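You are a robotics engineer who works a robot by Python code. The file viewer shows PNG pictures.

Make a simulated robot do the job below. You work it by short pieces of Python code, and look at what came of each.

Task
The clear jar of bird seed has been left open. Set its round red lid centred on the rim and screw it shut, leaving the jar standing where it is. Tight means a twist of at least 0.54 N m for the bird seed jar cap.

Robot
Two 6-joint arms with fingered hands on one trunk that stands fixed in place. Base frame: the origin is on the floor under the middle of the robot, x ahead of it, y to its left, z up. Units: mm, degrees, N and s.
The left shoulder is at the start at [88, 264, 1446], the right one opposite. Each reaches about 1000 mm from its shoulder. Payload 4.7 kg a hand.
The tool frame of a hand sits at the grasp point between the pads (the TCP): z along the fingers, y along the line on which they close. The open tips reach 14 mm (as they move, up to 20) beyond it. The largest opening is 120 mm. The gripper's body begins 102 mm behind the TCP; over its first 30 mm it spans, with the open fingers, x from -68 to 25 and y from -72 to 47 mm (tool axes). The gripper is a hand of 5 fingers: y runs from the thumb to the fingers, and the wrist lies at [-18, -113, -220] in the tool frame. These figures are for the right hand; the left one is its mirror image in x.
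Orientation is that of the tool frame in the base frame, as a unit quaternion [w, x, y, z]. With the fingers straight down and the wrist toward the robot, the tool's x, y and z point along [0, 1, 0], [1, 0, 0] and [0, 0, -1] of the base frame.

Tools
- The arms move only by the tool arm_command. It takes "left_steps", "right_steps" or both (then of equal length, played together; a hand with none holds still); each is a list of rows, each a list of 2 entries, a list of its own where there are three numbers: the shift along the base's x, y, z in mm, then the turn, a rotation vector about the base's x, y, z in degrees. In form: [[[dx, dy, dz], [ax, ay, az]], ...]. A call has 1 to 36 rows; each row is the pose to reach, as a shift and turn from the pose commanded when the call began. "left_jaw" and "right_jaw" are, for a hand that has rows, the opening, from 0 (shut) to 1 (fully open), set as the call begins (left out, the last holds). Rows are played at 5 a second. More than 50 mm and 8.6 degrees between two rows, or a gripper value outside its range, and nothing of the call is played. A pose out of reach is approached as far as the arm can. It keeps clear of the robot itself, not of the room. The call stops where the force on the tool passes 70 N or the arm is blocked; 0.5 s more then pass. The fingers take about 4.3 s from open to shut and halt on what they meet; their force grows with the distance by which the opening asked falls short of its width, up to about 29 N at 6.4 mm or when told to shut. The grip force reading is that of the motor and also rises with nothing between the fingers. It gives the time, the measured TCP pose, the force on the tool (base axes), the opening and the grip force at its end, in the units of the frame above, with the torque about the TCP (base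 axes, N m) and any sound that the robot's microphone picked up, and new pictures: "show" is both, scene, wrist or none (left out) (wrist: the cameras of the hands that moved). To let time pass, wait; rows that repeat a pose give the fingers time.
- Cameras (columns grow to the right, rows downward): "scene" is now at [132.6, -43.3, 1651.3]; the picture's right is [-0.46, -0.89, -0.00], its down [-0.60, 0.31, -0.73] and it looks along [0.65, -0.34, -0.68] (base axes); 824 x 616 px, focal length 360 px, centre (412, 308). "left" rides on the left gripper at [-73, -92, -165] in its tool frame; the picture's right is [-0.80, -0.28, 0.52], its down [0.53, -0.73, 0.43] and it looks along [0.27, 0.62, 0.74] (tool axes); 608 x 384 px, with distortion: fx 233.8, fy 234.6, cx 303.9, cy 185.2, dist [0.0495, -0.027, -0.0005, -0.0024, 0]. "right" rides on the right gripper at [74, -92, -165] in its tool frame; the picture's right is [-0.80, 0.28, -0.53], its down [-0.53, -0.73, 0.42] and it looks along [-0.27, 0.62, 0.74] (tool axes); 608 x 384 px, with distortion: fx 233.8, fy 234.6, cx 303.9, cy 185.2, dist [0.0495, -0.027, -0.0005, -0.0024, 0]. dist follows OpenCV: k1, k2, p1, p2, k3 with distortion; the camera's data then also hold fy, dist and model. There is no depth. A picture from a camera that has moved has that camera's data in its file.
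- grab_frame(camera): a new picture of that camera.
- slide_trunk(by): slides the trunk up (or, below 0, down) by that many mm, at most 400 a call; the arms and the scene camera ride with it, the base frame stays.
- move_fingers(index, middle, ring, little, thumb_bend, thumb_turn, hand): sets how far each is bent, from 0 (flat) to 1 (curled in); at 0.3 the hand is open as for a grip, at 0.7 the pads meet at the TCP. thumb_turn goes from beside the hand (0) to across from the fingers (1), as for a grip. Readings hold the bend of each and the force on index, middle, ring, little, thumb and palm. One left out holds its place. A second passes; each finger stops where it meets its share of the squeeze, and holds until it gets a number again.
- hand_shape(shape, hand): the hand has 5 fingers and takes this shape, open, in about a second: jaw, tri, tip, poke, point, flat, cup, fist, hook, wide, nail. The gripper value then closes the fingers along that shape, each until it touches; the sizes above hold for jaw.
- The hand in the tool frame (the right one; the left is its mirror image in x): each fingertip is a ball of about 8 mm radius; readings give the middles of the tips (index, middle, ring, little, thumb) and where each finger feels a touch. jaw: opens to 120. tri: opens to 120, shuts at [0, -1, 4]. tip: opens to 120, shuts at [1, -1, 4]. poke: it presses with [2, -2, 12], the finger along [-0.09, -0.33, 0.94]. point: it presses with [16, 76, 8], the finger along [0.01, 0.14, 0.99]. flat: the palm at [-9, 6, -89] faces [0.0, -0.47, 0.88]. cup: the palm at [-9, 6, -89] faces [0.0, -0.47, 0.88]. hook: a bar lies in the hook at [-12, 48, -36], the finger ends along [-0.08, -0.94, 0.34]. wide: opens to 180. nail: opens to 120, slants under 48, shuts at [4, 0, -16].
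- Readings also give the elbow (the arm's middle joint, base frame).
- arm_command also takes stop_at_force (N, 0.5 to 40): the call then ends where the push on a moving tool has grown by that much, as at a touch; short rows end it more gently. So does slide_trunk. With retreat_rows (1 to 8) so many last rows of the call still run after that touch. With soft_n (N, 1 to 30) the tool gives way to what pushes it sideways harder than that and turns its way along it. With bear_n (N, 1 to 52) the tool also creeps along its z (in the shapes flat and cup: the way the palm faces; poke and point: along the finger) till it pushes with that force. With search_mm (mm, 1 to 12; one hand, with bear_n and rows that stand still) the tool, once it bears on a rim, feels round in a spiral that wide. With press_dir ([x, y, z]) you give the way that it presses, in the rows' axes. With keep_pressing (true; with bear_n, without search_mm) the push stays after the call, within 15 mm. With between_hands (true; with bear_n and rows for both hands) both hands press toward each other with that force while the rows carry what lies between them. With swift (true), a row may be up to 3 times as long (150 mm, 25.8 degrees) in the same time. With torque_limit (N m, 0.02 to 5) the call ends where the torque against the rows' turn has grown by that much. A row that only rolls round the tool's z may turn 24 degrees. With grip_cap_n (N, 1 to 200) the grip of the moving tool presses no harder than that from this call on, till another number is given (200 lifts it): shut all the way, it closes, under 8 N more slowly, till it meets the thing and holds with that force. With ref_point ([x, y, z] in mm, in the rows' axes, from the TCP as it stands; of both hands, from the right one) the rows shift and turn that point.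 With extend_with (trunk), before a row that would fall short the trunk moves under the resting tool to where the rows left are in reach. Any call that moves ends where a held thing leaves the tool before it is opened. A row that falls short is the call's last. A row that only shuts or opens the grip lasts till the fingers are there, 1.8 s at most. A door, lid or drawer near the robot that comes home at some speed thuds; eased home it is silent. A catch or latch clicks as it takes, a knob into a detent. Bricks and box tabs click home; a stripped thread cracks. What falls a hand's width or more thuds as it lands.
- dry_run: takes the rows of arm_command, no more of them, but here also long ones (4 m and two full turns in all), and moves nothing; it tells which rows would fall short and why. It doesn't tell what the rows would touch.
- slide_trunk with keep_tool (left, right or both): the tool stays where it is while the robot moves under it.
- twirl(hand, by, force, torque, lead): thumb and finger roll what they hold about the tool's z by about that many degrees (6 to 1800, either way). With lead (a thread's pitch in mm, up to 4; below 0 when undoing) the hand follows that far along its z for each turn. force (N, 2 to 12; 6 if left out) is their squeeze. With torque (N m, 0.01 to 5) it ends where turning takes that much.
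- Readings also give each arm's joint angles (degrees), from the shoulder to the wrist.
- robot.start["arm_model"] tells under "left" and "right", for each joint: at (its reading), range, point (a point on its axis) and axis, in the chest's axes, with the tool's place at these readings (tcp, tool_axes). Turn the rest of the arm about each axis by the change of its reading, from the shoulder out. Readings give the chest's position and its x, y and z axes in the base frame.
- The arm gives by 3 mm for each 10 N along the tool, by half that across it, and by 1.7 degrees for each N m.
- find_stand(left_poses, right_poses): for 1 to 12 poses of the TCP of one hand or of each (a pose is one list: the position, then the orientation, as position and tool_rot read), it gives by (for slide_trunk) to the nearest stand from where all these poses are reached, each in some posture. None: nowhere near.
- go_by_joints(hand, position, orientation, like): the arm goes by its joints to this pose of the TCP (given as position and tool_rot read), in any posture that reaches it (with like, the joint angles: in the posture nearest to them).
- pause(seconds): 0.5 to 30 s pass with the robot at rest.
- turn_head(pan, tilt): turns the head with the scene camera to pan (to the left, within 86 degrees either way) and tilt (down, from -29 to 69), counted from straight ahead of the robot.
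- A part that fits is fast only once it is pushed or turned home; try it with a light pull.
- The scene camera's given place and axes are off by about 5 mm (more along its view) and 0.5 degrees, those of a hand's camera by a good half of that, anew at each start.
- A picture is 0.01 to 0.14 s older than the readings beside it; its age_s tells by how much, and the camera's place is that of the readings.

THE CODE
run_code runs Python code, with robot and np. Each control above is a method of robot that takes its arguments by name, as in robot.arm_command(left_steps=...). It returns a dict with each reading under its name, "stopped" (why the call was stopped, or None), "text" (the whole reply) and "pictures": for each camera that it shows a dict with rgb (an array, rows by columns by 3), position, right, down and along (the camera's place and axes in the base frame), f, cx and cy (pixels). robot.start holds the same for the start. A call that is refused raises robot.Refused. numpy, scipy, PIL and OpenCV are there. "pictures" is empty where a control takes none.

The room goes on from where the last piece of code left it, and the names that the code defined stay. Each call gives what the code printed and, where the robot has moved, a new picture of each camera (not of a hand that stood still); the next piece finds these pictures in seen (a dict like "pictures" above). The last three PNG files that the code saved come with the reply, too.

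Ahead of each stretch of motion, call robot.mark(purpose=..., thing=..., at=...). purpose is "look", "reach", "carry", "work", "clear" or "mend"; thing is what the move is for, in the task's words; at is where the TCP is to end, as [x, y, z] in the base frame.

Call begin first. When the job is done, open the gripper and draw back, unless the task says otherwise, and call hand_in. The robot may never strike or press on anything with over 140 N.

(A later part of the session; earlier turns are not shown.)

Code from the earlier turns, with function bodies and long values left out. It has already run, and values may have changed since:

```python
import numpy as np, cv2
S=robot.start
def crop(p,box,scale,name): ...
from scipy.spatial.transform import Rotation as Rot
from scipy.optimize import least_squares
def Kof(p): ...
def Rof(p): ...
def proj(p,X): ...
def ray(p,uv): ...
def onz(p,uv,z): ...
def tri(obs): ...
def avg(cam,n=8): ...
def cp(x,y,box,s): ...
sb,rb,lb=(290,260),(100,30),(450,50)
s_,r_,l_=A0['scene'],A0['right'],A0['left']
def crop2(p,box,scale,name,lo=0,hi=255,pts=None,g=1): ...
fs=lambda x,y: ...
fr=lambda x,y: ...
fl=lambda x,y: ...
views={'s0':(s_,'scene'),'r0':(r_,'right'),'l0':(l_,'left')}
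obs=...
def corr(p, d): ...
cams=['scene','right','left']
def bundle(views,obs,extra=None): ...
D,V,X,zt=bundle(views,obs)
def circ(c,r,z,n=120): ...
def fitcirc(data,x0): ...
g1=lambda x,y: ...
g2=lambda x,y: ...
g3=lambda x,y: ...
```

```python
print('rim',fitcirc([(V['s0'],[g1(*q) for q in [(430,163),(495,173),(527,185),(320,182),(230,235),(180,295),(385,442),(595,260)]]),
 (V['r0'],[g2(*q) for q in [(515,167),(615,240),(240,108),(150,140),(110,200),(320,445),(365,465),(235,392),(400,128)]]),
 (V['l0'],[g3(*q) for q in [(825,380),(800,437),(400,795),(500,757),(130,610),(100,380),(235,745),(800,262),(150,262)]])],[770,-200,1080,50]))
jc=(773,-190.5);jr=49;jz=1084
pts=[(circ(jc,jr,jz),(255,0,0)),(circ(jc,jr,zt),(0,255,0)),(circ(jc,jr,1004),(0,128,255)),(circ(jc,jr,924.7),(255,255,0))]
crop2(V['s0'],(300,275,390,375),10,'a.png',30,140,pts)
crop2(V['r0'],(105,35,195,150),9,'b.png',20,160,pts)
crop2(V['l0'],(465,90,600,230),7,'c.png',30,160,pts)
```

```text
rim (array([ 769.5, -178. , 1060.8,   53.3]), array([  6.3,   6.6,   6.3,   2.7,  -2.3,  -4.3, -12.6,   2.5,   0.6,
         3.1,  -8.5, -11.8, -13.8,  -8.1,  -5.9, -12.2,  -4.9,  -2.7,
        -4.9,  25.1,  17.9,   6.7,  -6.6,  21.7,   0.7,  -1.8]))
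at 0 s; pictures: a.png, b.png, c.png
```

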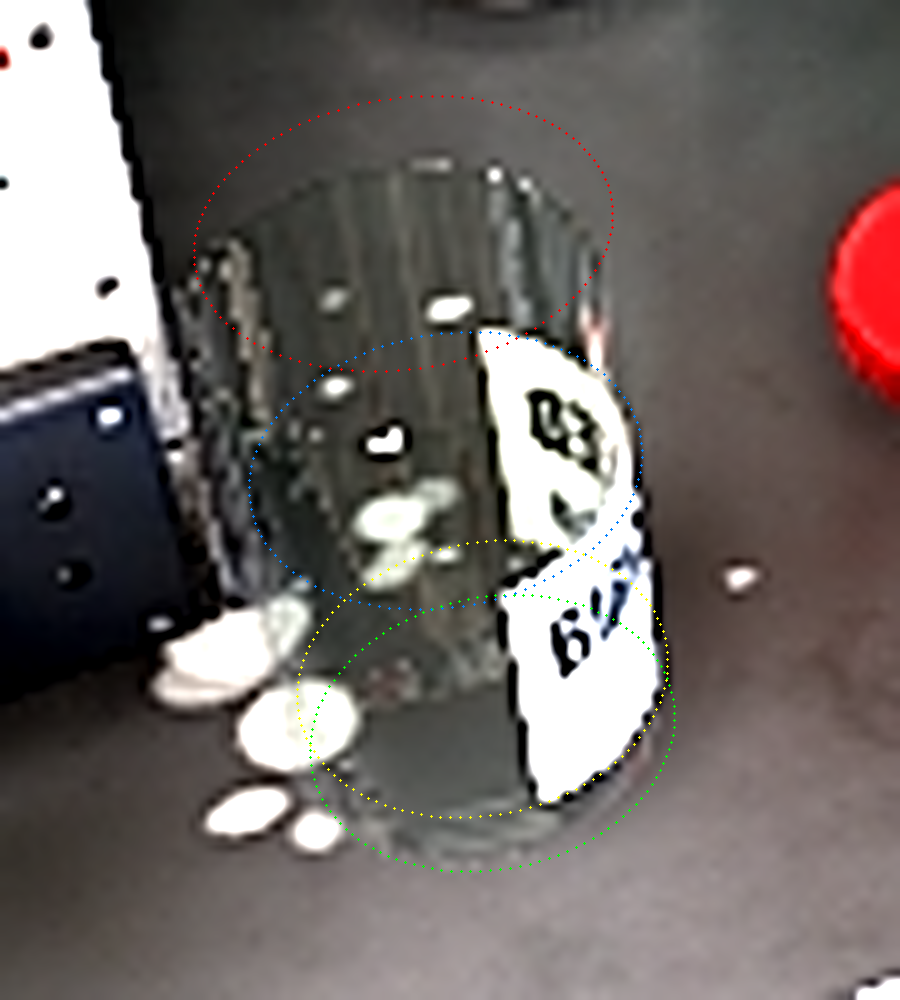

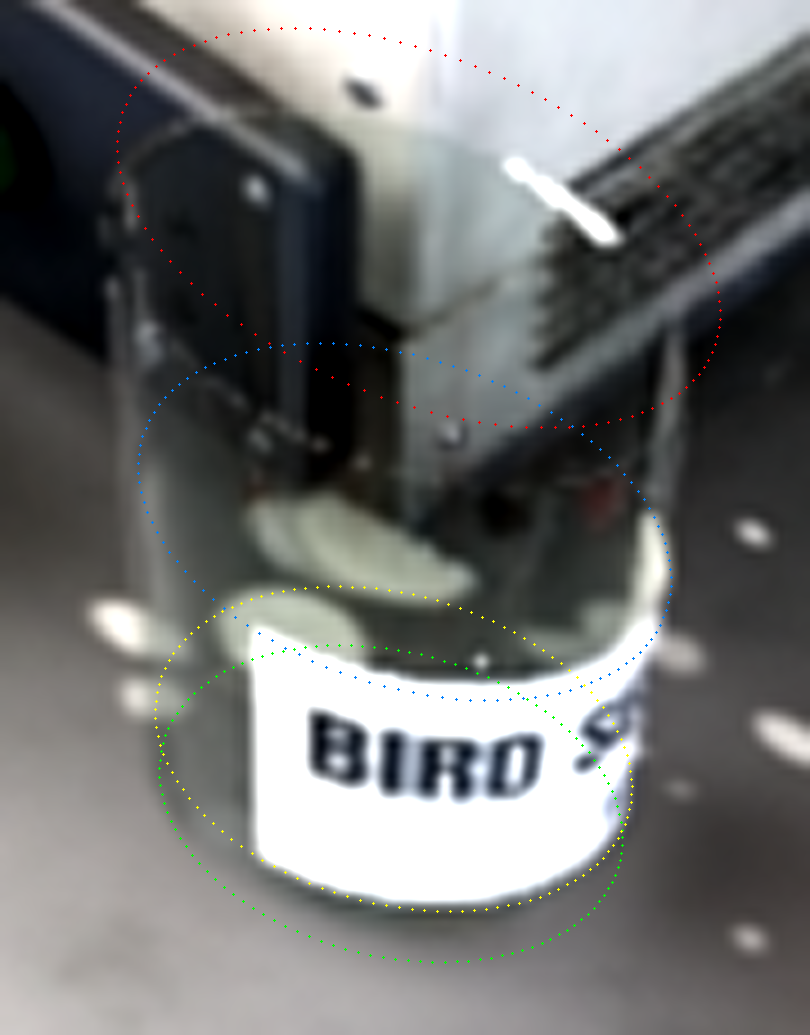

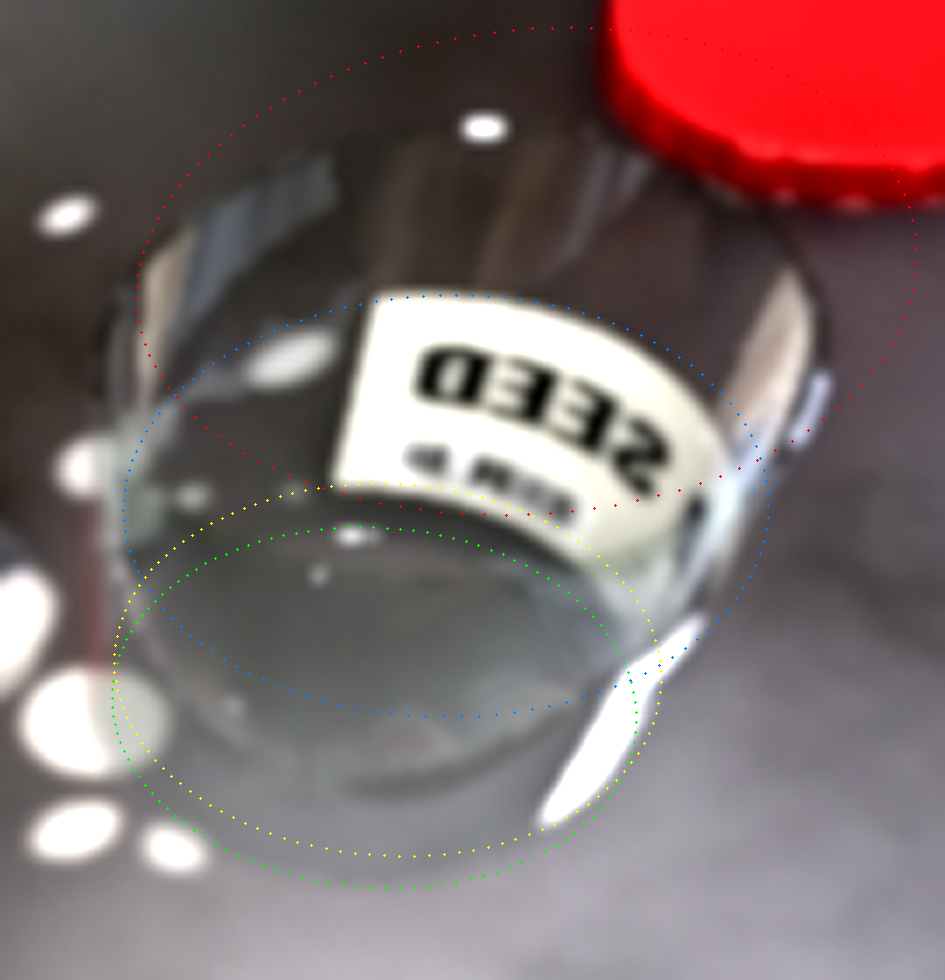

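```python
x,res=fitcirc([(V['s0'],[g1(*q) for q in [(430,163),(495,173),(527,185),(320,182),(230,235),(180,295),(385,442),(595,260)]]),
 (V['r0'],[g2(*q) for q in [(515,167),(615,240),(240,108),(150,140),(110,200),(320,445),(365,465),(235,392),(400,128)]]),
 (V['l0'],[g3(*q) for q in [(825,380),(800,437),(100,380),(800,262),(150,262),(484,127)]])],[770,-200,1060,50])
print(x,res)
jc=x[:2];jr=x[3];jz=x[2]
pts=[(circ(jc,jr,jz),(255,0,0)),(circ(jc,jr,zt),(0,255,0)),(circ(jc,jr,1004),(0,128,255)),(circ(jc,jr,924.7),(255,255,0))]
crop2(V['s0'],(300,275,390,375),10,'a.png',30,140,pts)
crop2(V['r0'],(105,35,195,150),9,'b.png',20,160,pts)
crop2(V['l0'],(465,90,600,230),7,'c.png',30,160,pts)
# other things
print('can',fitcirc([(V['s0'],[fs(*q) for q in [(280,870),(492,830),(400,773),(360,936)]]),(V['l0'],[fl(*q) for q in [(407,770),(520,670),(636,790),(530,895)]]),(V['r0'],[fr(*q) for q in [(197,100),(80,168),(0,3)]])],[724,30,1020,55]))
print('edge',onz(V['s0'],[fs(380,1117),fs(1280,742),(25,525),(596,287)],zt))
print('mixer top',tri([(V['s0'],fs(586,478)),(V['l0'],fl(665,278))]),tri([(V['s0'],fs(487,280)),(V['l0'],fl(402,82))]))
print('tray',tri([(V['s0'],fs(1183,462)),(V['r0'],fr(1245,738))]), onz(V['s0'],[(455,277),(486,309),(555,284)],zt))
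print('shelf',tri([(V['s0'],(537,76)),(V['r0'],(562,108))]))
print('pump',onz(V['s0'],[fs(686,76)],1250))
```

```text
[ 775.2 -185.6 1061.6   48.9] [ 1.   0.8  0.7  0.3  0.2  2.9  0.5  0.  -0.3 -0.7 -0.1  0.1 -0.  -0.3
  0.4 -1.7 -2.2  0.4  0.4  0.  -0.5 -1.  -0.9]
can (array([ 726.4,   28.3, 1017.7,   54.6]), array([ 0.8,  1.5,  3.4,  1.1,  0.4, -0.4, -0.9,  0.9, -1.5, -1.8, -3.4]))
edge [[ 644.75025476   78.9277182   902.48752114]
 [ 647.49595234 -532.67069186  902.48752114]
 [ 641.64144866  487.2497112   902.48752114]
 [ 647.60798212 -992.11858715  902.48752114]]
mixer top (array([ 844.77146256, -139.65921282, 1137.07181625]), [array([ 0.1, -0.1]), array([-0.1,  0.3])]) (array([1097.47217727, -139.39914216, 1138.74304844]), [array([0. , 0.1]), array([-0. , -0.1])])
tray (array([ 850.92361953, -588.53086245,  977.83952553]), [array([4. , 3.9]), array([ 0.9, -6.1])]) [[ 900.6486314  -612.43778988  902.48752114]
 [ 726.09917375 -612.21891418  902.48752114]
 [ 720.05229358 -884.29460502  902.48752114]]
shelf (array([1047.8996927 , -931.47523583, 1425.14804256]), [array([-0.7,  0.3]), array([1.1, 0.4])])
pump [[1104.24525489 -303.25421251 1250.        ]]
at 0 s; pictures: a.png, b.png, c.png
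```

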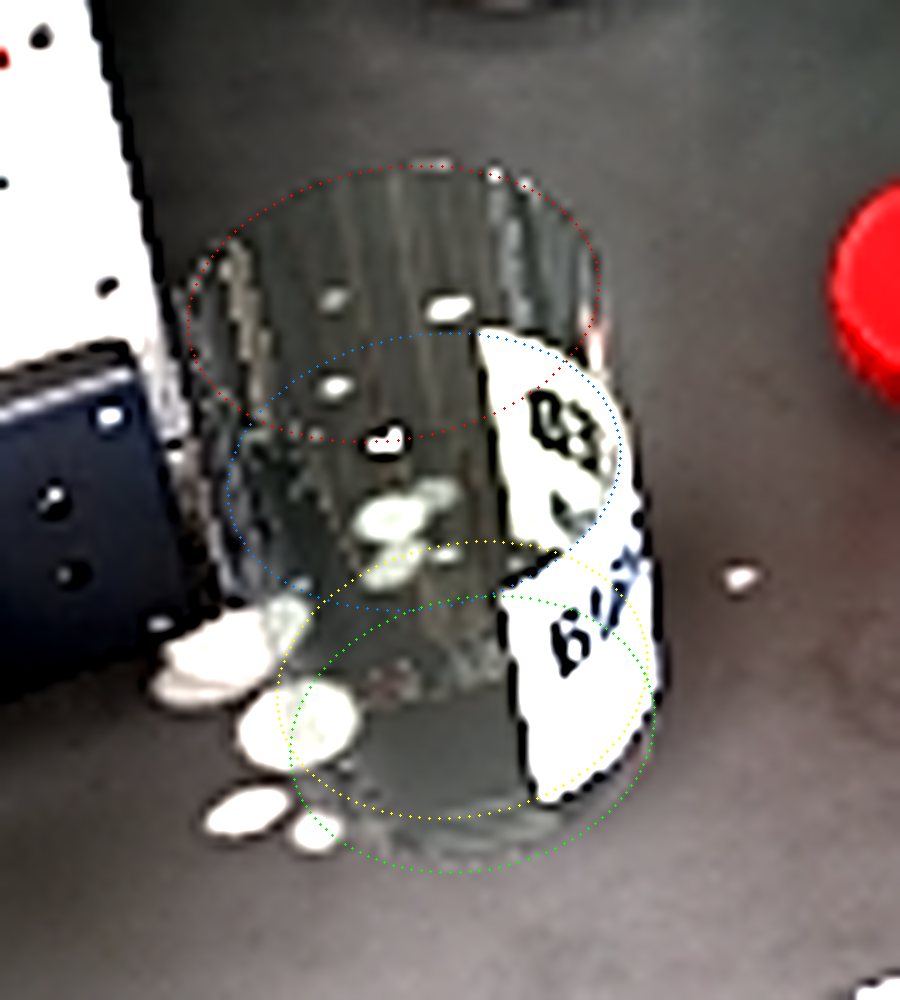

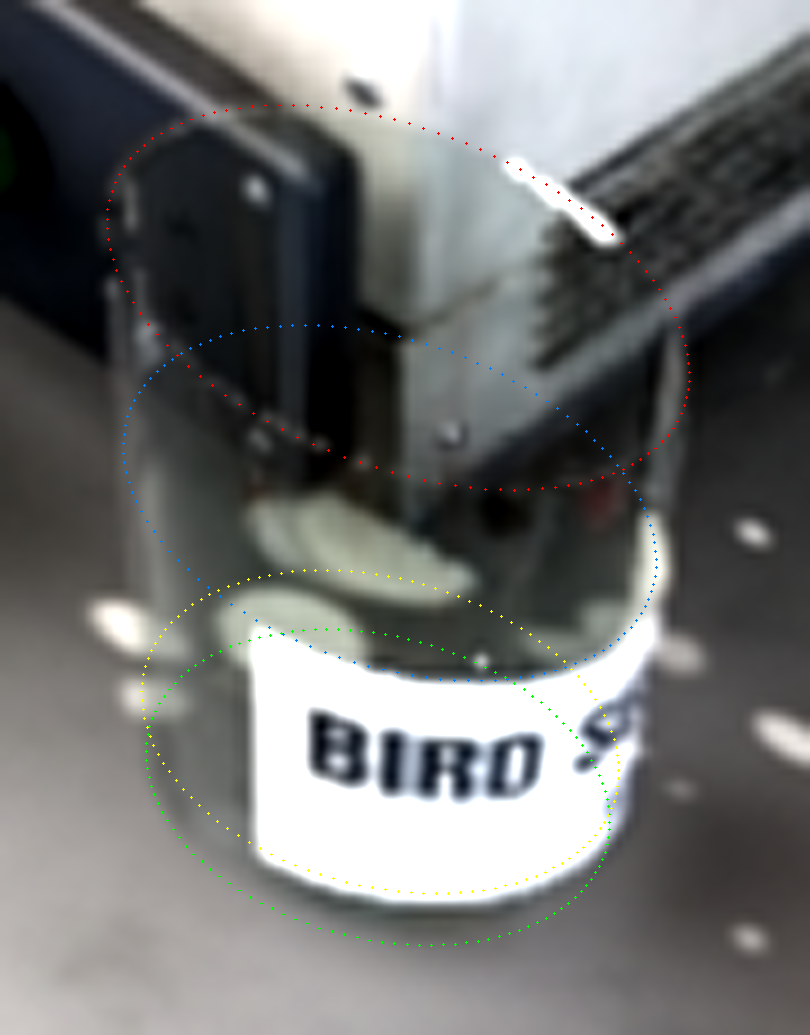

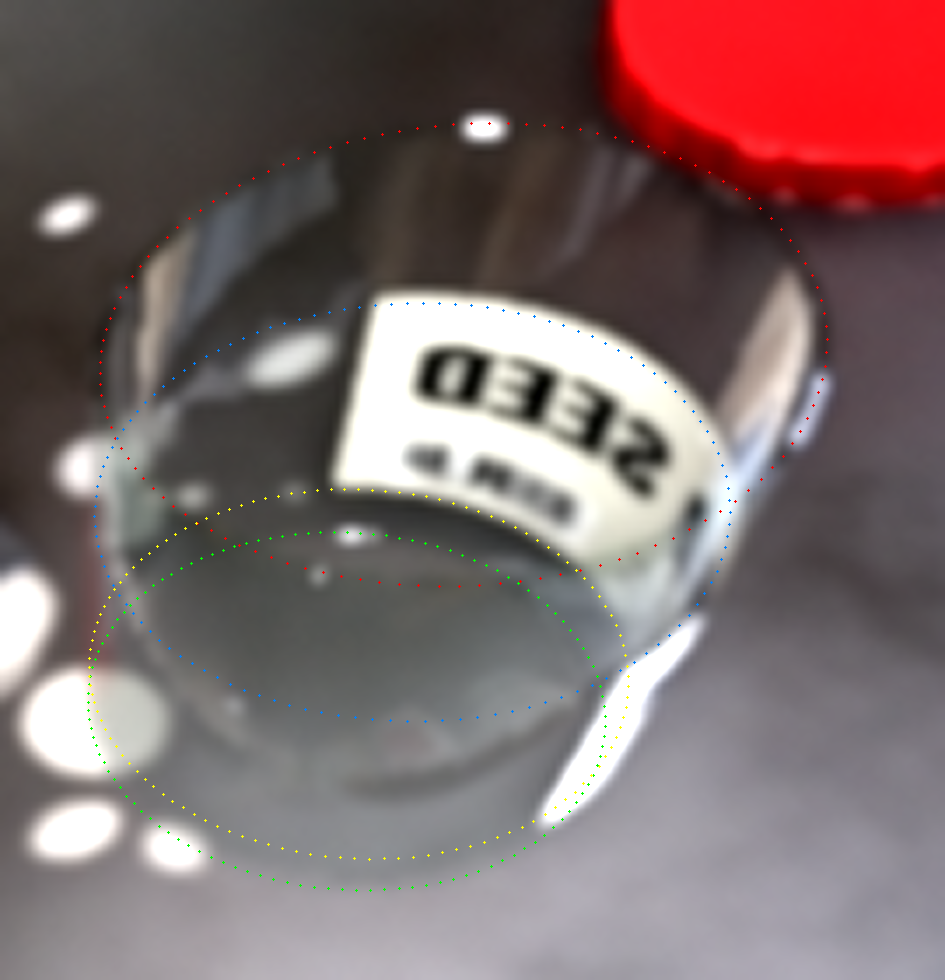

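```python
AM=S['arm_model']; CH=np.array(S['chest position']); CA=np.array(S['chest axes'])
def fk(h,q,dz=0):
    m=AM[h]; R=np.eye(3); t=np.zeros(3); pts=[]
    for i in range(7):
        p=np.array(m['point'][i]); a=np.array(m['axis'][i]); pts.append(R@p+t)
        if np.linalg.norm(a)<.5: continue
        Ri=Rot.from_rotvec(a/np.linalg.norm(a)*np.radians(q[i]-m['at'][i])).as_matrix()
        t=t+R@(p-Ri@p); R=R@Ri
    P=R@np.array(m['tcp'])+t; T=R@np.array(m['tool_axes']).T
    o=CH+[0,0,dz]
    return CA.T@P+o, CA.T@T, np.array(pts)@CA+o
def ik(h,P,T,q0,dz=0):
    idx=[0,1,3,4,5,6]; rg=np.array(AM[h]['range'])[idx]
    def f(x):
        q=np.zeros(7);q[idx]=x; p,t,_=fk(h,q,dz)
        return np.r_[p-P,300*Rot.from_matrix(t@T.T).as_rotvec()]
    s=least_squares(f,np.clip(np.array(q0)[idx],rg[:,0]+.01,rg[:,1]-.01),bounds=(rg[:,0],rg[:,1]))
    q=np.zeros(7);q[idx]=s.x
    return q,np.linalg.norm(s.fun)
def Tdown(psi):
    c,s=np.cos(np.radians(psi)),np.sin(np.radians(psi))
    y=np.array([c,s,0]);z=np.array([0,0,-1.]);return np.c_[np.cross(y,z),y,z]
def Tside(head,pitch,inv=False):
    h,p=np.radians([head,pitch]); z=np.array([np.cos(h)*np.cos(p),np.sin(h)*np.cos(p),-np.sin(p)])
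    y=np.array([-np.sin(h),np.cos(h),0])*(-1 if inv else 1); return np.c_[np.cross(y,z),y,z]
np.set_printoptions(suppress=True,precision=2,linewidth=160)
print(fk('left',S['left_joint angles'])[0],fk('right',S['right_joint angles'])[0])
for dz in [0,-100,-200,-280]:
    print('dz',dz)
    q=S['right_joint angles']
    q,e=ik('right',np.array([856,-389,918]),Tdown(0),q,dz);print(' lid',q.round(),round(e,1),fk('right',q,dz)[2][3].round())
    for psi in [10,0,-30,-60,-75,-90,-105]:
        q,e=ik('right',np.array([775,-186,1062]),Tdown(psi),q,dz);print('  ',psi,q.round(),round(e,1),fk('right',q,dz)[2][3].round())
    for hd,pt,inv in [(-10,0,0),(-10,15,0),(-15,25,0),(0,15,1),(10,15,1)]:
        best=[]
        for q0 in [S['left_joint angles'],[50,-10,0,40,90,-60,0],[50,-10,0,40,-90,-60,0]]:
            q,e=ik('left',np.array([775,-186,985]),Tside(hd,pt,inv),q0,dz);best.append((round(e,1),q.round().tolist(),fk('left',q,dz)[2][3].round().tolist()))
        print('  L',hd,pt,inv,min(best))
```

```text
[ 709.26   68.42 1248.99] [ 513.27 -482.53 1277.48]
dz 0
 lid [ 48.  21.   0.  35.  24. -47.  -7.] 0.0 [ 423. -368. 1202.]
   10 [ 40.   7.   0.  84.   9. -86.   2.] 0.0 [ 380. -281. 1134.]
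   0 [ 40.   5.   0.  85.   1. -87.  11.] 0.0 [ 377. -264. 1131.]
   -30 [ 42.  -2.   0.  81. -21. -93.  37.] 0.0 [ 382. -216. 1139.]
   -60 [  49.   -4.    0.   69.  -34. -103.   65.] 0.0 [ 407. -186. 1172.]
   -75 [  53.   -4.    0.   60.  -35. -108.   80.] 0.0 [ 427. -179. 1199.]
   -90 [  59.   -3.    0.   49.  -32. -113.   97.] 0.0 [ 449. -175. 1234.]
   -105 [  67.   -2.    0.   33.  -24. -114.  115.] 0.0 [ 474. -170. 1285.]
  L -10 0 0 (np.float64(126.5), [52.0, -23.0, 0.0, 4.0, -127.0, -58.0, -138.0], [365.0, 53.0, 1198.0])
  L -10 15 0 (np.float64(125.3), [58.0, -23.0, 0.0, 2.0, 73.0, 51.0, 25.0], [383.0, 43.0, 1229.0])
  L -15 25 0 (np.float64(111.0), [62.0, -23.0, 0.0, 2.0, 89.0, 45.0, 8.0], [394.0, 36.0, 1251.0])
  L 0 15 1 (np.float64(15.6), [34.0, -23.0, 0.0, 50.0, -127.0, 17.0, 27.0], [290.0, 77.0, 1118.0])
  L 10 15 1 (np.float64(42.0), [38.0, -23.0, 0.0, 41.0, -101.0, 5.0, 5.0], [310.0, 72.0, 1135.0])
dz -100
 lid [ 47.  24.   0.  54.  23. -64.  -1.] 0.0 [ 417. -391. 1104.]
   10 [ 47.  10.   0.  90.  13. -97.   5.] 0.0 [ 420. -291. 1077.]
   0 [ 47.   8.   0.  90.   4. -99.  13.] 0.0 [ 418. -274. 1074.]
   -30 [  50.    1.    0.   87.  -19. -105.   34.] 0.0 [ 421. -222. 1081.]
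   -60 [  55.   -2.    0.   75.  -33. -113.   59.] 0.0 [ 438. -189. 1112.]
   -75 [  59.   -2.    0.   64.  -35. -115.   74.] 17.2 [ 453. -180. 1138.]
   -90 [  71.   -0.    0.   39.  -28. -115.   95.] 33.6 [ 486. -169. 1215.]
   -105 [  80.    1.    0.   19.  -20. -115.  114.] 23.3 [ 501. -158. 1284.]
  L -10 0 0 (np.float64(128.5), [60.0, -23.0, 0.0, 2.0, -121.0, -60.0, -141.0], [389.0, 40.0, 1140.0])
  L -10 15 0 (np.float64(134.9), [68.0, -23.0, 0.0, 2.0, 87.0, 53.0, 15.0], [406.0, 27.0, 1183.0])
  L -15 25 0 (np.float64(122.6), [74.0, -23.0, 0.0, 2.0, 110.0, 51.0, -7.0], [415.0, 16.0, 1218.0])
  L 0 15 1 (np.float64(37.0), [35.0, -23.0, 0.0, 66.0, -150.0, 32.0, 54.0], [296.0, 76.0, 1023.0])
  L 10 15 1 (np.float64(65.8), [37.0, -23.0, 0.0, 62.0, -161.0, 24.0, 67.0], [307.0, 73.0, 1033.0])
dz -200
 lid [ 50.  27.   0.  63.  24. -77.   2.] 0.0 [ 432. -407. 1035.]
   10 [  56.   14.    0.   91.   17. -107.    9.] 0.0 [ 461. -301. 1039.]
   0 [  56.   11.    0.   91.    8. -109.   15.] 0.0 [ 460. -283. 1036.]
   -30 [  59.    4.    0.   88.  -16. -115.   33.] 1.2 [ 462. -230. 1041.]
   -60 [  63.    0.    0.   73.  -33. -115.   56.] 37.3 [ 469. -189. 1065.]
   -75 [  73.    1.    0.   49.  -30. -115.   75.] 57.6 [ 495. -177. 1137.]
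   -90 [  88.    3.    0.   18.  -21. -115.   97.] 49.4 [ 507. -152. 1247.]
   -105 [  95.    3.    0.    2.  -16. -113.  113.] 26.8 [ 503. -141. 1297.]
  L -10 0 0 (np.float64(139.3), [70.0, -23.0, 0.0, 2.0, -111.0, -61.0, -149.0], [409.0, 23.0, 1093.0])
  L -10 15 0 (np.float64(141.7), [85.0, -23.0, 0.0, 2.0, -63.0, -61.0, 172.0], [420.0, -3.0, 1178.0])
  L -15 25 0 (np.float64(124.1), [88.0, -23.0, 0.0, 2.0, 129.0, 62.0, -21.0], [420.0, -9.0, 1198.0])
  L 0 15 1 (np.float64(44.0), [40.0, -23.0, 0.0, 78.0, 19.0, -46.0, -111.0], [321.0, 69.0, 945.0])
  L 10 15 1 (np.float64(73.2), [43.0, -23.0, 0.0, 74.0, 9.0, -42.0, -99.0], [331.0, 66.0, 956.0])
dz -280
 lid [ 55.  30.   0.  66.  26. -85.   4.] 0.0 [ 449. -415.  992.]
   10 [  64.   17.    0.   89.   21. -112.   11.] 0.0 [ 489. -305. 1019.]
   0 [  64.   14.    0.   89.   12. -115.   17.] 0.0 [ 489. -288. 1016.]
   -30 [  66.    7.    0.   83.  -13. -115.   33.] 32.2 [ 489. -234. 1017.]
   -60 [  74.    4.    0.   61.  -28. -115.   57.] 64.7 [ 501. -191. 1068.]
   -75 [  92.    5.    0.   24.  -22. -115.   79.] 65.2 [ 509. -160. 1198.]
   -90 [ 101.    5.    0.    2.  -18. -112.   96.] 44.1 [ 495. -139. 1266.]
   -105 [ 101.    5.    0.    2.  -16. -115.  109.] 26.9 [ 497. -144. 1262.]
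  L -10 0 0 (np.float64(144.6), [81.0, -23.0, 0.0, 2.0, 85.0, 62.0, 20.0], [419.0, 4.0, 1075.0])
  L -10 15 0 (np.float64(133.0), [94.0, -23.0, 0.0, 2.0, 126.0, 68.0, -13.0], [416.0, -20.0, 1152.0])
  L -15 25 0 (np.float64(114.3), [98.0, -23.0, 0.0, 2.0, -42.0, -70.0, 154.0], [411.0, -26.0, 1173.0])
  L 0 15 1 (np.float64(39.5), [47.0, -23.0, 0.0, 84.0, 13.0, -55.0, -101.0], [347.0, 60.0, 893.0])
  L 10 15 1 (np.float64(67.8), [50.0, -23.0, 0.0, 80.0, 3.0, -53.0, -91.0], [357.0, 56.0, 907.0])
at 0 s; pictures: none, as the robot has not moved
```

```python
def TL(hd,pt,roll):
    T=Tside(hd,pt,True); return T@Rot.from_rotvec([0,0,np.radians(roll)]).as_matrix()
print(TL(-10,10,8))
for hd in [-5,-10,-15,-20]:
  for pt in [5,10,15]:
    T=TL(hd,pt,8);P=np.array([775,-186,952.])
    out=[]
    for q0 in [[35,-20,0,50,40,-25,-130],[35,-20,0,50,-127,17,27],[35,-20,0,50,-40,17,-50]]:
        q,e=ik('left',P,T,q0);out.append((round(e,1),q.round().tolist()))
    print(hd,pt,out,'cam',(P+T@[-73,-92,-165]).round(),'top',(P+T@[68,10,-90]).round())
```

```text
[[ 0.15 -0.2   0.97]
 [-0.17 -0.97 -0.17]
 [ 0.98 -0.14 -0.17]]
-5 5 [(np.float64(23.9), [32.0, -23.0, 0.0, 49.0, 59.0, -19.0, -172.0]), (np.float64(0.0), [34.0, -22.0, 0.0, 41.0, -87.0, 17.0, -26.0]), (np.float64(0.0), [34.0, -22.0, 0.0, 41.0, -87.0, 17.0, -26.0])] cam [615. -70. 907.] top [ 690. -198. 1026.]
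-5 10 [(np.float64(4.1), [33.0, -22.0, 0.0, 46.0, 61.0, -18.0, -172.0]), (np.float64(0.0), [34.0, -22.0, 0.0, 45.0, -113.0, 17.0, 2.0]), (np.float64(0.0), [34.0, -22.0, 0.0, 45.0, -113.0, 17.0, 2.0])] cam [612. -70. 922.] top [ 696. -199. 1033.]
-5 15 [(np.float64(0.0), [34.0, -22.0, 0.0, 47.0, 48.0, -20.0, -155.0]), (np.float64(0.0), [34.0, -22.0, 0.0, 47.0, -132.0, 20.0, 25.0]), (np.float64(0.0), [34.0, -22.0, 0.0, 47.0, -132.0, 20.0, 25.0])] cam [610. -70. 937.] top [ 704. -199. 1039.]
-10 5 [(np.float64(27.0), [32.0, -22.0, 0.0, 50.0, 59.0, -24.0, -172.0]), (np.float64(0.0), [35.0, -20.0, 0.0, 40.0, -91.0, 23.0, -21.0]), (np.float64(0.0), [35.0, -20.0, 0.0, 40.0, -91.0, 23.0, -21.0])] cam [626. -57. 907.] top [ 689. -191. 1026.]
-10 10 [(np.float64(7.1), [34.0, -21.0, 0.0, 47.0, 62.0, -24.0, -172.0]), (np.float64(0.0), [35.0, -20.0, 0.0, 44.0, -111.0, 23.0, 1.0]), (np.float64(0.0), [35.0, -20.0, 0.0, 44.0, -111.0, 23.0, 1.0])] cam [622. -56. 922.] top [ 696. -192. 1033.]
-10 15 [(np.float64(0.0), [35.0, -21.0, 0.0, 47.0, 54.0, -26.0, -161.0]), (np.float64(0.0), [35.0, -21.0, 0.0, 47.0, -126.0, 26.0, 19.0]), (np.float64(0.0), [35.0, -21.0, 0.0, 47.0, -126.0, 26.0, 19.0])] cam [620. -56. 937.] top [ 703. -193. 1039.]
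-15 5 [(np.float64(31.1), [33.0, -20.0, 0.0, 51.0, 60.0, -30.0, -172.0]), (np.float64(0.0), [37.0, -18.0, 0.0, 39.0, -92.0, 28.0, -19.0]), (np.float64(0.0), [37.0, -18.0, 0.0, 39.0, -92.0, 28.0, -19.0])] cam [637. -44. 907.] top [ 689. -183. 1026.]
-15 10 [(np.float64(11.1), [35.0, -19.0, 0.0, 47.0, 63.0, -30.0, -172.0]), (np.float64(0.0), [36.0, -19.0, 0.0, 43.0, -108.0, 29.0, -1.0]), (np.float64(0.0), [36.0, -19.0, 0.0, 43.0, -108.0, 29.0, -1.0])] cam [634. -43. 922.] top [ 695. -185. 1033.]
-15 15 [(np.float64(0.0), [37.0, -19.0, 0.0, 45.0, 60.0, -31.0, -166.0]), (np.float64(0.0), [37.0, -19.0, 0.0, 45.0, -120.0, 31.0, 14.0]), (np.float64(0.0), [37.0, -19.0, 0.0, 45.0, -120.0, 31.0, 14.0])] cam [632. -43. 937.] top [ 703. -187. 1039.]
-20 5 [(np.float64(36.1), [34.0, -18.0, 0.0, 51.0, 62.0, -36.0, -172.0]), (np.float64(0.0), [39.0, -16.0, 0.0, 36.0, -91.0, 34.0, -20.0]), (np.float64(0.0), [39.0, -16.0, 0.0, 36.0, -91.0, 34.0, -20.0])] cam [650. -33. 907.] top [ 690. -175. 1026.]
-20 10 [(np.float64(16.4), [36.0, -18.0, 0.0, 47.0, 64.0, -36.0, -172.0]), (np.float64(0.0), [38.0, -17.0, 0.0, 40.0, -104.0, 34.0, -4.0]), (np.float64(0.0), [38.0, -17.0, 0.0, 40.0, -104.0, 34.0, -4.0])] cam [647. -32. 922.] top [ 696. -178. 1033.]
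-20 15 [(np.float64(0.0), [39.0, -17.0, 0.0, 43.0, 65.0, -36.0, -171.0]), (np.float64(0.0), [39.0, -17.0, 0.0, 43.0, -115.0, 36.0, 9.0]), (np.float64(0.0), [39.0, -17.0, 0.0, 43.0, -115.0, 36.0, 9.0])] cam [645. -31. 937.] top [ 703. -180. 1039.]
at 0 s; pictures: none, as the robot has not moved
```

```python
from scipy.spatial.transform import Slerp
def q2T(q): return Rot.from_quat([q[1],q[2],q[3],q[0]]).as_matrix()
def pose(r,h): return np.array(r[h+'_position'],float),q2T(r[h+'_tool_rot'])
def rows(p0,ps): return [[list(map(float,P-p0[0])),list(map(float,np.degrees(Rot.from_matrix(T@p0[1].T).as_rotvec())))] for P,T in ps]
def ease(n):
    t=np.arange(1,n+1)/n; return 0.4*t+0.6*(3*t**2-2*t**3)
def line(a,b,n,e=True):
    ts=ease(n) if e else np.arange(1,n+1)/n
    sl=Slerp([0,1],Rot.from_matrix([a[1],b[1]]))
    return [(a[0]+(b[0]-a[0])*t,sl(min(t,1)).as_matrix()) for t in ts]
# spheres of the right hand (x,y,z,r)
HS=np.array([[7,68,4,9],[-13,68,5,9],[-33,69,0,9],[-51,67,-22,9],[0,-69,2,10],[10,68,-25,11],[-12,75,-25,11],[-33,73,-28,11],[-53,60,-48,11],
[12,55,-55,12],[-12,60,-55,12],[-35,55,-58,12],[12,25,-85,17],[-15,25,-85,17],[-52,20,-90,17],[5,-65,-30,14],[8,-60,-65,18],[5,-50,-110,24],[-45,-10,-115,24],[-15,-10,-120,30],[-18,-50,-145,38],[-18,-82,-176,42],[-18,-113,-220,58],[74,-92,-165,18],[45,-100,-185,15]],float)
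def sph(h,P,T):
    s=HS.copy()
    if h=='left': s[:,0]*=-1
    return P+s[:,:3]@T.T,s[:,3]
def dbox(c,lo,hi): return np.linalg.norm(np.maximum(np.maximum(np.array(lo)-c,c-np.array(hi)),0),axis=1)
def dcyl(c,xy,r,z0,z1): return np.hypot(np.maximum(np.hypot(c[:,0]-xy[0],c[:,1]-xy[1])-r,0),np.maximum(np.maximum(z0-c[:,2],c[:,2]-z1),0))
def clear(h,ps):
    o={}
    for P,T in ps:
        c,r=sph(h,P,T)
        d={'bench':dbox(c,[645,-1000,800],[1200,490,zt]),'mixer':dbox(c,[842,-140,900],[1100,120,1140]),'handle':dbox(c,[865,-70,900],[900,60,1175]),'panel':dbox(c,[820,-130,900],[850,108,1022]),'button':dbox(c,[805,-75,945],[850,-30,1000]),
           'can':dcyl(c,(726,28),56,900,1020),'jar':dcyl(c,jc,50,900,1062),'nozzle':dbox(c,[910,-343,1088],[1100,-300,1150])}
        for k in d:o[k]=min(o.get(k,1e9),round(float((d[k]-r).min())))
    return o
L0=pose(S,'left');R0=pose(S,'right')
Tg=TL(-12,15,7); Pg=np.array([772,-185.5,948.])
Tp=TL(-22,22,5); Pp=np.array([690,-160,990.])
qp,e=ik('left',Pp,Tp,[35,-20,0,50,40,-25,-130]);print(qp,e)
print(ik('left',Pg,Tg,qp))
qs,e=ik('left',*L0,S['left_joint angles']);print(qs,e)
n=22
Lpath=[fk('left',qs+(qp-qs)*t)[:2] for t in ease(n)]
print(np.array([p[0] for p in Lpath]).round()[::2]);print(clear('left',Lpath))
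Lline=line(L0,(Pp,Tp),n);print(clear('left',Lline))
q=qs
for P,T in Lline[1::2]:
    q,e=ik('left',P,T,q);print(q.round(),round(e,1))
print(clear('left',line((Pp,Tp),(Pg,Tg),10)))
Rp=(np.array([850,-385,1000.]),Tdown(0))
Rline=line(R0,Rp,n);print(clear('right',Rline))
for LL in (Lpath,Lline):
    print(robot.dry_run(left_steps=rows(L0,LL+line((Pp,Tp),(Pg,Tg),6)),right_steps=rows(R0,Rline+line(Rp,(np.array([856,-385,917.]),Tdown(0)),6)))['text'])
```

```text
[  22.35  -22.26    0.     76.32   39.22  -56.94 -144.72] 4.671532689308356e-13
(array([  35.25,  -19.84,    0.  ,   46.05,   58.86,  -27.52, -164.96]), np.float64(5.878569910734366e-13))
[  53.98   -7.02    0.     98.85  -10.65 -114.06   12.58] 2.581664233455988e-13
[[ 714.   62. 1237.]
 [ 715.   51. 1212.]
 [ 715.   35. 1180.]
 [ 715.   13. 1144.]
 [ 714.  -13. 1107.]
 [ 713.  -44. 1073.]
 [ 709.  -76. 1045.]
 [ 705. -105. 1024.]
 [ 700. -129. 1009.]
 [ 695. -146.  999.]
 [ 691. -157.  992.]]
{'bench': 65, 'mixer': 47, 'handle': 61, 'panel': 83, 'button': 72, 'can': -1, 'jar': -3, 'nozzle': 223}
{'bench': 65, 'mixer': 73, 'handle': 80, 'panel': 90, 'button': 78, 'can': 15, 'jar': 12, 'nozzle': 225}
[  51.  -10.    0.  100.  -13. -110.    6.] 0.0
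[  47.  -14.    0.  102.  -16. -102.   -4.] 0.0
[ 41. -19.   0. 104. -17. -92. -17.] 0.0
[ 35. -23.   0. 104. -14. -82. -33.] 4.1
[ 30. -23.   0. 103.  -5. -73. -49.] 18.3
[ 26. -23.   0.  99.   6. -65. -68.] 24.5
[ 23. -23.   0.  95.  17. -60. -89.] 23.3
[  21.  -23.    0.   90.   26.  -57. -109.] 17.1
[  21.  -23.    0.   85.   33.  -56. -125.] 8.9
[  21.  -23.    0.   80.   36.  -56. -137.] 1.2
[  22.  -22.    0.   76.   39.  -57. -145.] 0.0
{'bench': 19, 'mixer': 42, 'handle': 80, 'panel': 20, 'button': 37, 'can': 33, 'jar': 8, 'nozzle': 183}
{'bench': 84, 'mixer': 174, 'handle': 246, 'panel': 221, 'button': 274, 'can': 301, 'jar': 110, 'nozzle': 29}
left hand would fall short: row 10, 11, 12, 13, 14, 15, 16, 17, 18, 19, 20, 21, 22, 23, 24, 25, 26, 27, 28 (row 10: the arm would meet the robot's body; short by 24.0 mm and 9.0 degrees; the last pose is in reach with the trunk moved by -550.0 mm; with extend_with the robot looks for a place from which the rows are in reach)
left fingertips at the last pose, as now bent (base frame): [[756.0, -249.0, 933.0], [761.0, -253.0, 952.0], [761.0, -256.0, 972.0], [745.0, -253.0, 995.0], [789.0, -118.0, 956.0]]
right fingertips at the last pose, as now bent (base frame): [[922.0, -377.0, 914.0], [922.0, -397.0, 913.0], [923.0, -417.0, 918.0], [921.0, -435.0, 940.0], [785.0, -383.0, 915.0]]
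left hand would fall short: row 4, 5, 6, 7, 8, 9, 10, 11, 12, 13, 14, 15, 16, 17, 18, 19, 20, 21, 22, 23, 24, 25, 26, 27, 28 (row 4: the arm would meet the robot's body; short by 4.0 mm and 1.0 degrees; the last pose is in reach with the trunk moved by -550.0 mm; with extend_with the robot looks for a place from which the rows are in reach)
left fingertips at the last pose, as now bent (base frame): [[756.0, -249.0, 933.0], [761.0, -253.0, 952.0], [761.0, -256.0, 972.0], [745.0, -253.0, 995.0], [789.0, -118.0, 956.0]]
right fingertips at the last pose, as now bent (base frame): [[922.0, -377.0, 914.0], [922.0, -397.0, 913.0], [923.0, -417.0, 918.0], [921.0, -435.0, 940.0], [785.0, -383.0, 915.0]]
at 0 s; pictures: scene
```

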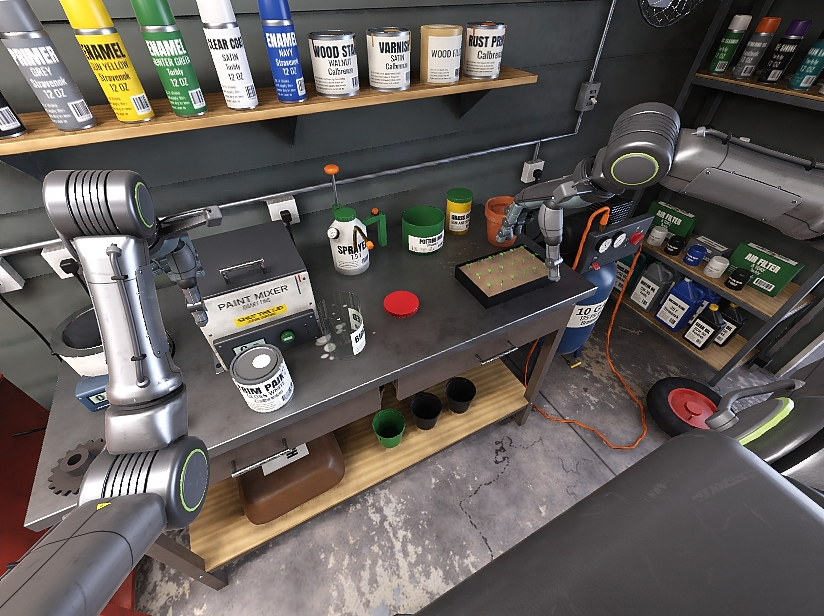

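```python
import re
def first_short(txt,h):
    m=re.search(h+r' hand would fall short: row (\d+)',txt); return int(m.group(1)) if m else None
lim=[]
for q1 in [30,35,40,45,50,55,60,70,80,90]:
    qa=np.array([q1,-5,0,60,-10,-70,12.]); 
    ps=[fk('left',qs+(qa-qs)*t)[:2] for t in np.linspace(.125,1,8)]
    q2s=np.arange(-6,-23.5,-1.)
    ps+=[fk('left',np.r_[q1,b,qa[2:]])[:2] for b in q2s]
    t=robot.dry_run(left_steps=rows(L0,ps))['text'];k=first_short(t,'left')
    print(q1,None if k is None else (q2s[k-9] if k>8 else k),t[t.find('('):t.find('(')+90])
```

```text
30 -11.0 (row 14: the arm would meet the robot's body; short by 8.0 mm and 1.0 degrees; no clear po
35 -12.0 (row 15: the arm would meet the robot's body; short by 9.0 mm and 1.0 degrees; no clear po
40 -13.0 (row 16: the arm would meet the robot's body; short by 11.0 mm and 1.0 degrees; the last p
45 -14.0 (row 17: the arm would meet the robot's body; short by 14.0 mm and 1.0 degrees; the last p
50 -15.0 (row 18: the arm would meet the robot's body; short by 15.0 mm and 1.0 degrees; the last p
55 -15.0 (row 18: the arm would meet the robot's body; short by 5.0 mm and 0.0 degrees; no clear po
60 -16.0 (row 19: the arm would meet the robot's body; short by 17.0 mm and 1.0 degrees; no clear p
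70 -15.0 (row 18: the arm would meet the robot's body; short by 7.0 mm and 0.0 degrees; no clear po
80 -14.0 (row 17: the arm would meet the robot's body; short by 12.0 mm and 1.0 degrees; no clear p
90 -11.0 (row 14: the arm would meet the robot's body; short by 6.0 mm and 0.0 degrees; no clear po
at 0 s; pictures: scene
```

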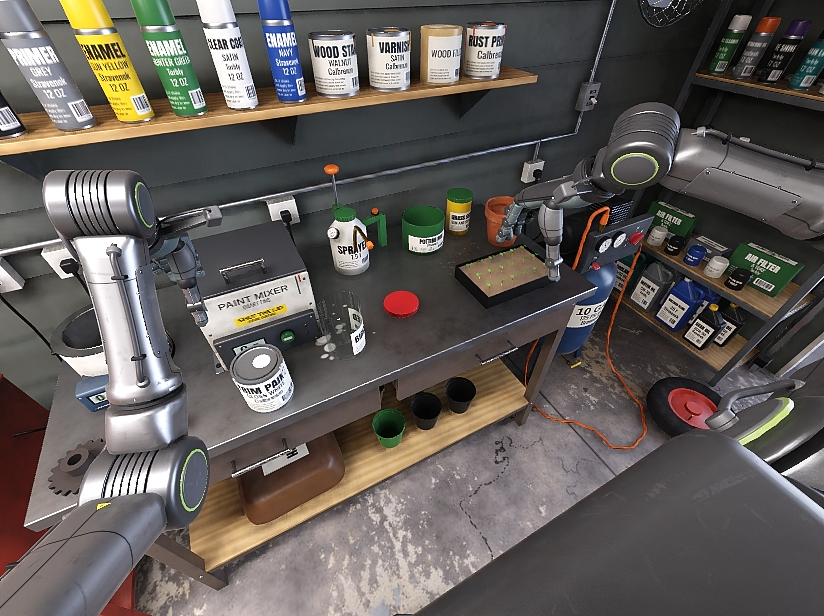

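```python
def q2lim(q1): return np.interp(q1,[15,30,35,40,45,50,55,60,70,80,90],[-7,-10.2,-11.1,-12,-13,-14,-14.5,-15,-14.3,-13,-10.5])
for dz in [26,0,-100,-200]:
  print('dz',dz)
  for z in [980,1040,1100,1200,1282]:
    o=[]
    for x in [500,550,600,650,700,750]:
        s=least_squares(lambda v:(fk('left',[v[0],q2lim(v[0]),0,v[1],0,0,0],dz)[2][5]-[x,0,z])[[0,2]],[40,50],bounds=([0,2],[100,144]))
        o.append(round(fk('left',[s.x[0],q2lim(s.x[0]),0,s.x[1],0,0,0],dz)[2][5][1]) if s.cost<1 else None)
    print('  z',z,o)
def ringpts(p,c,r):
    o=[]
    for ci,ri in zip(c,r):
        v=ci-p['position'];v/=np.linalg.norm(v);a=np.cross(v,[0,0,1]);a/=np.linalg.norm(a);b=np.cross(v,a)
        t=np.linspace(0,6.28,int(ri*3));o.append(ci+ri*(np.outer(np.cos(t),a)+np.outer(np.sin(t),b)))
    return np.vstack(o)
crop2(V['s0'],(30,150,240,350),6,'a.png',pts=[(ringpts(V['s0'],*sph('left',*L0)),(255,0,0))])
crop2(V['s0'],(480,90,700,300),6,'b.png',pts=[(ringpts(V['s0'],*sph('right',*R0)),(255,0,0))])
```

```text
dz 26
  z 980 [176, 138, 61, None, None, None]
  z 1040 [186, 156, 100, None, None, None]
  z 1100 [192, 163, 115, 45, None, None]
  z 1200 [194, 160, 116, 59, -42, None]
  z 1282 [180, 146, 104, 48, -38, None]
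dz 0
  z 980 [181, 147, 83, None, None, None]
  z 1040 [190, 160, 108, 24, None, None]
  z 1100 [194, 164, 117, 53, None, None]
  z 1200 [191, 157, 113, 57, -37, None]
  z 1282 [173, 139, 97, 40, -43, None]
dz -100
  z 980 [193, 164, 116, 47, None, None]
  z 1040 [194, 163, 118, 58, -56, None]
  z 1100 [191, 157, 113, 57, -37, None]
  z 1200 [168, 134, 92, 34, -48, -74]
  z 1282 [140, 106, 60, 0, -66, -98]
dz -200
  z 980 [193, 160, 116, 59, -41, None]
  z 1040 [183, 150, 107, 51, -37, None]
  z 1100 [168, 134, 92, 34, -48, -74]
  z 1200 [133, 98, 51, -8, -71, -100]
  z 1282 [92, 54, 5, -45, -94, -112]
at 0 s; pictures: a.png, b.png
```

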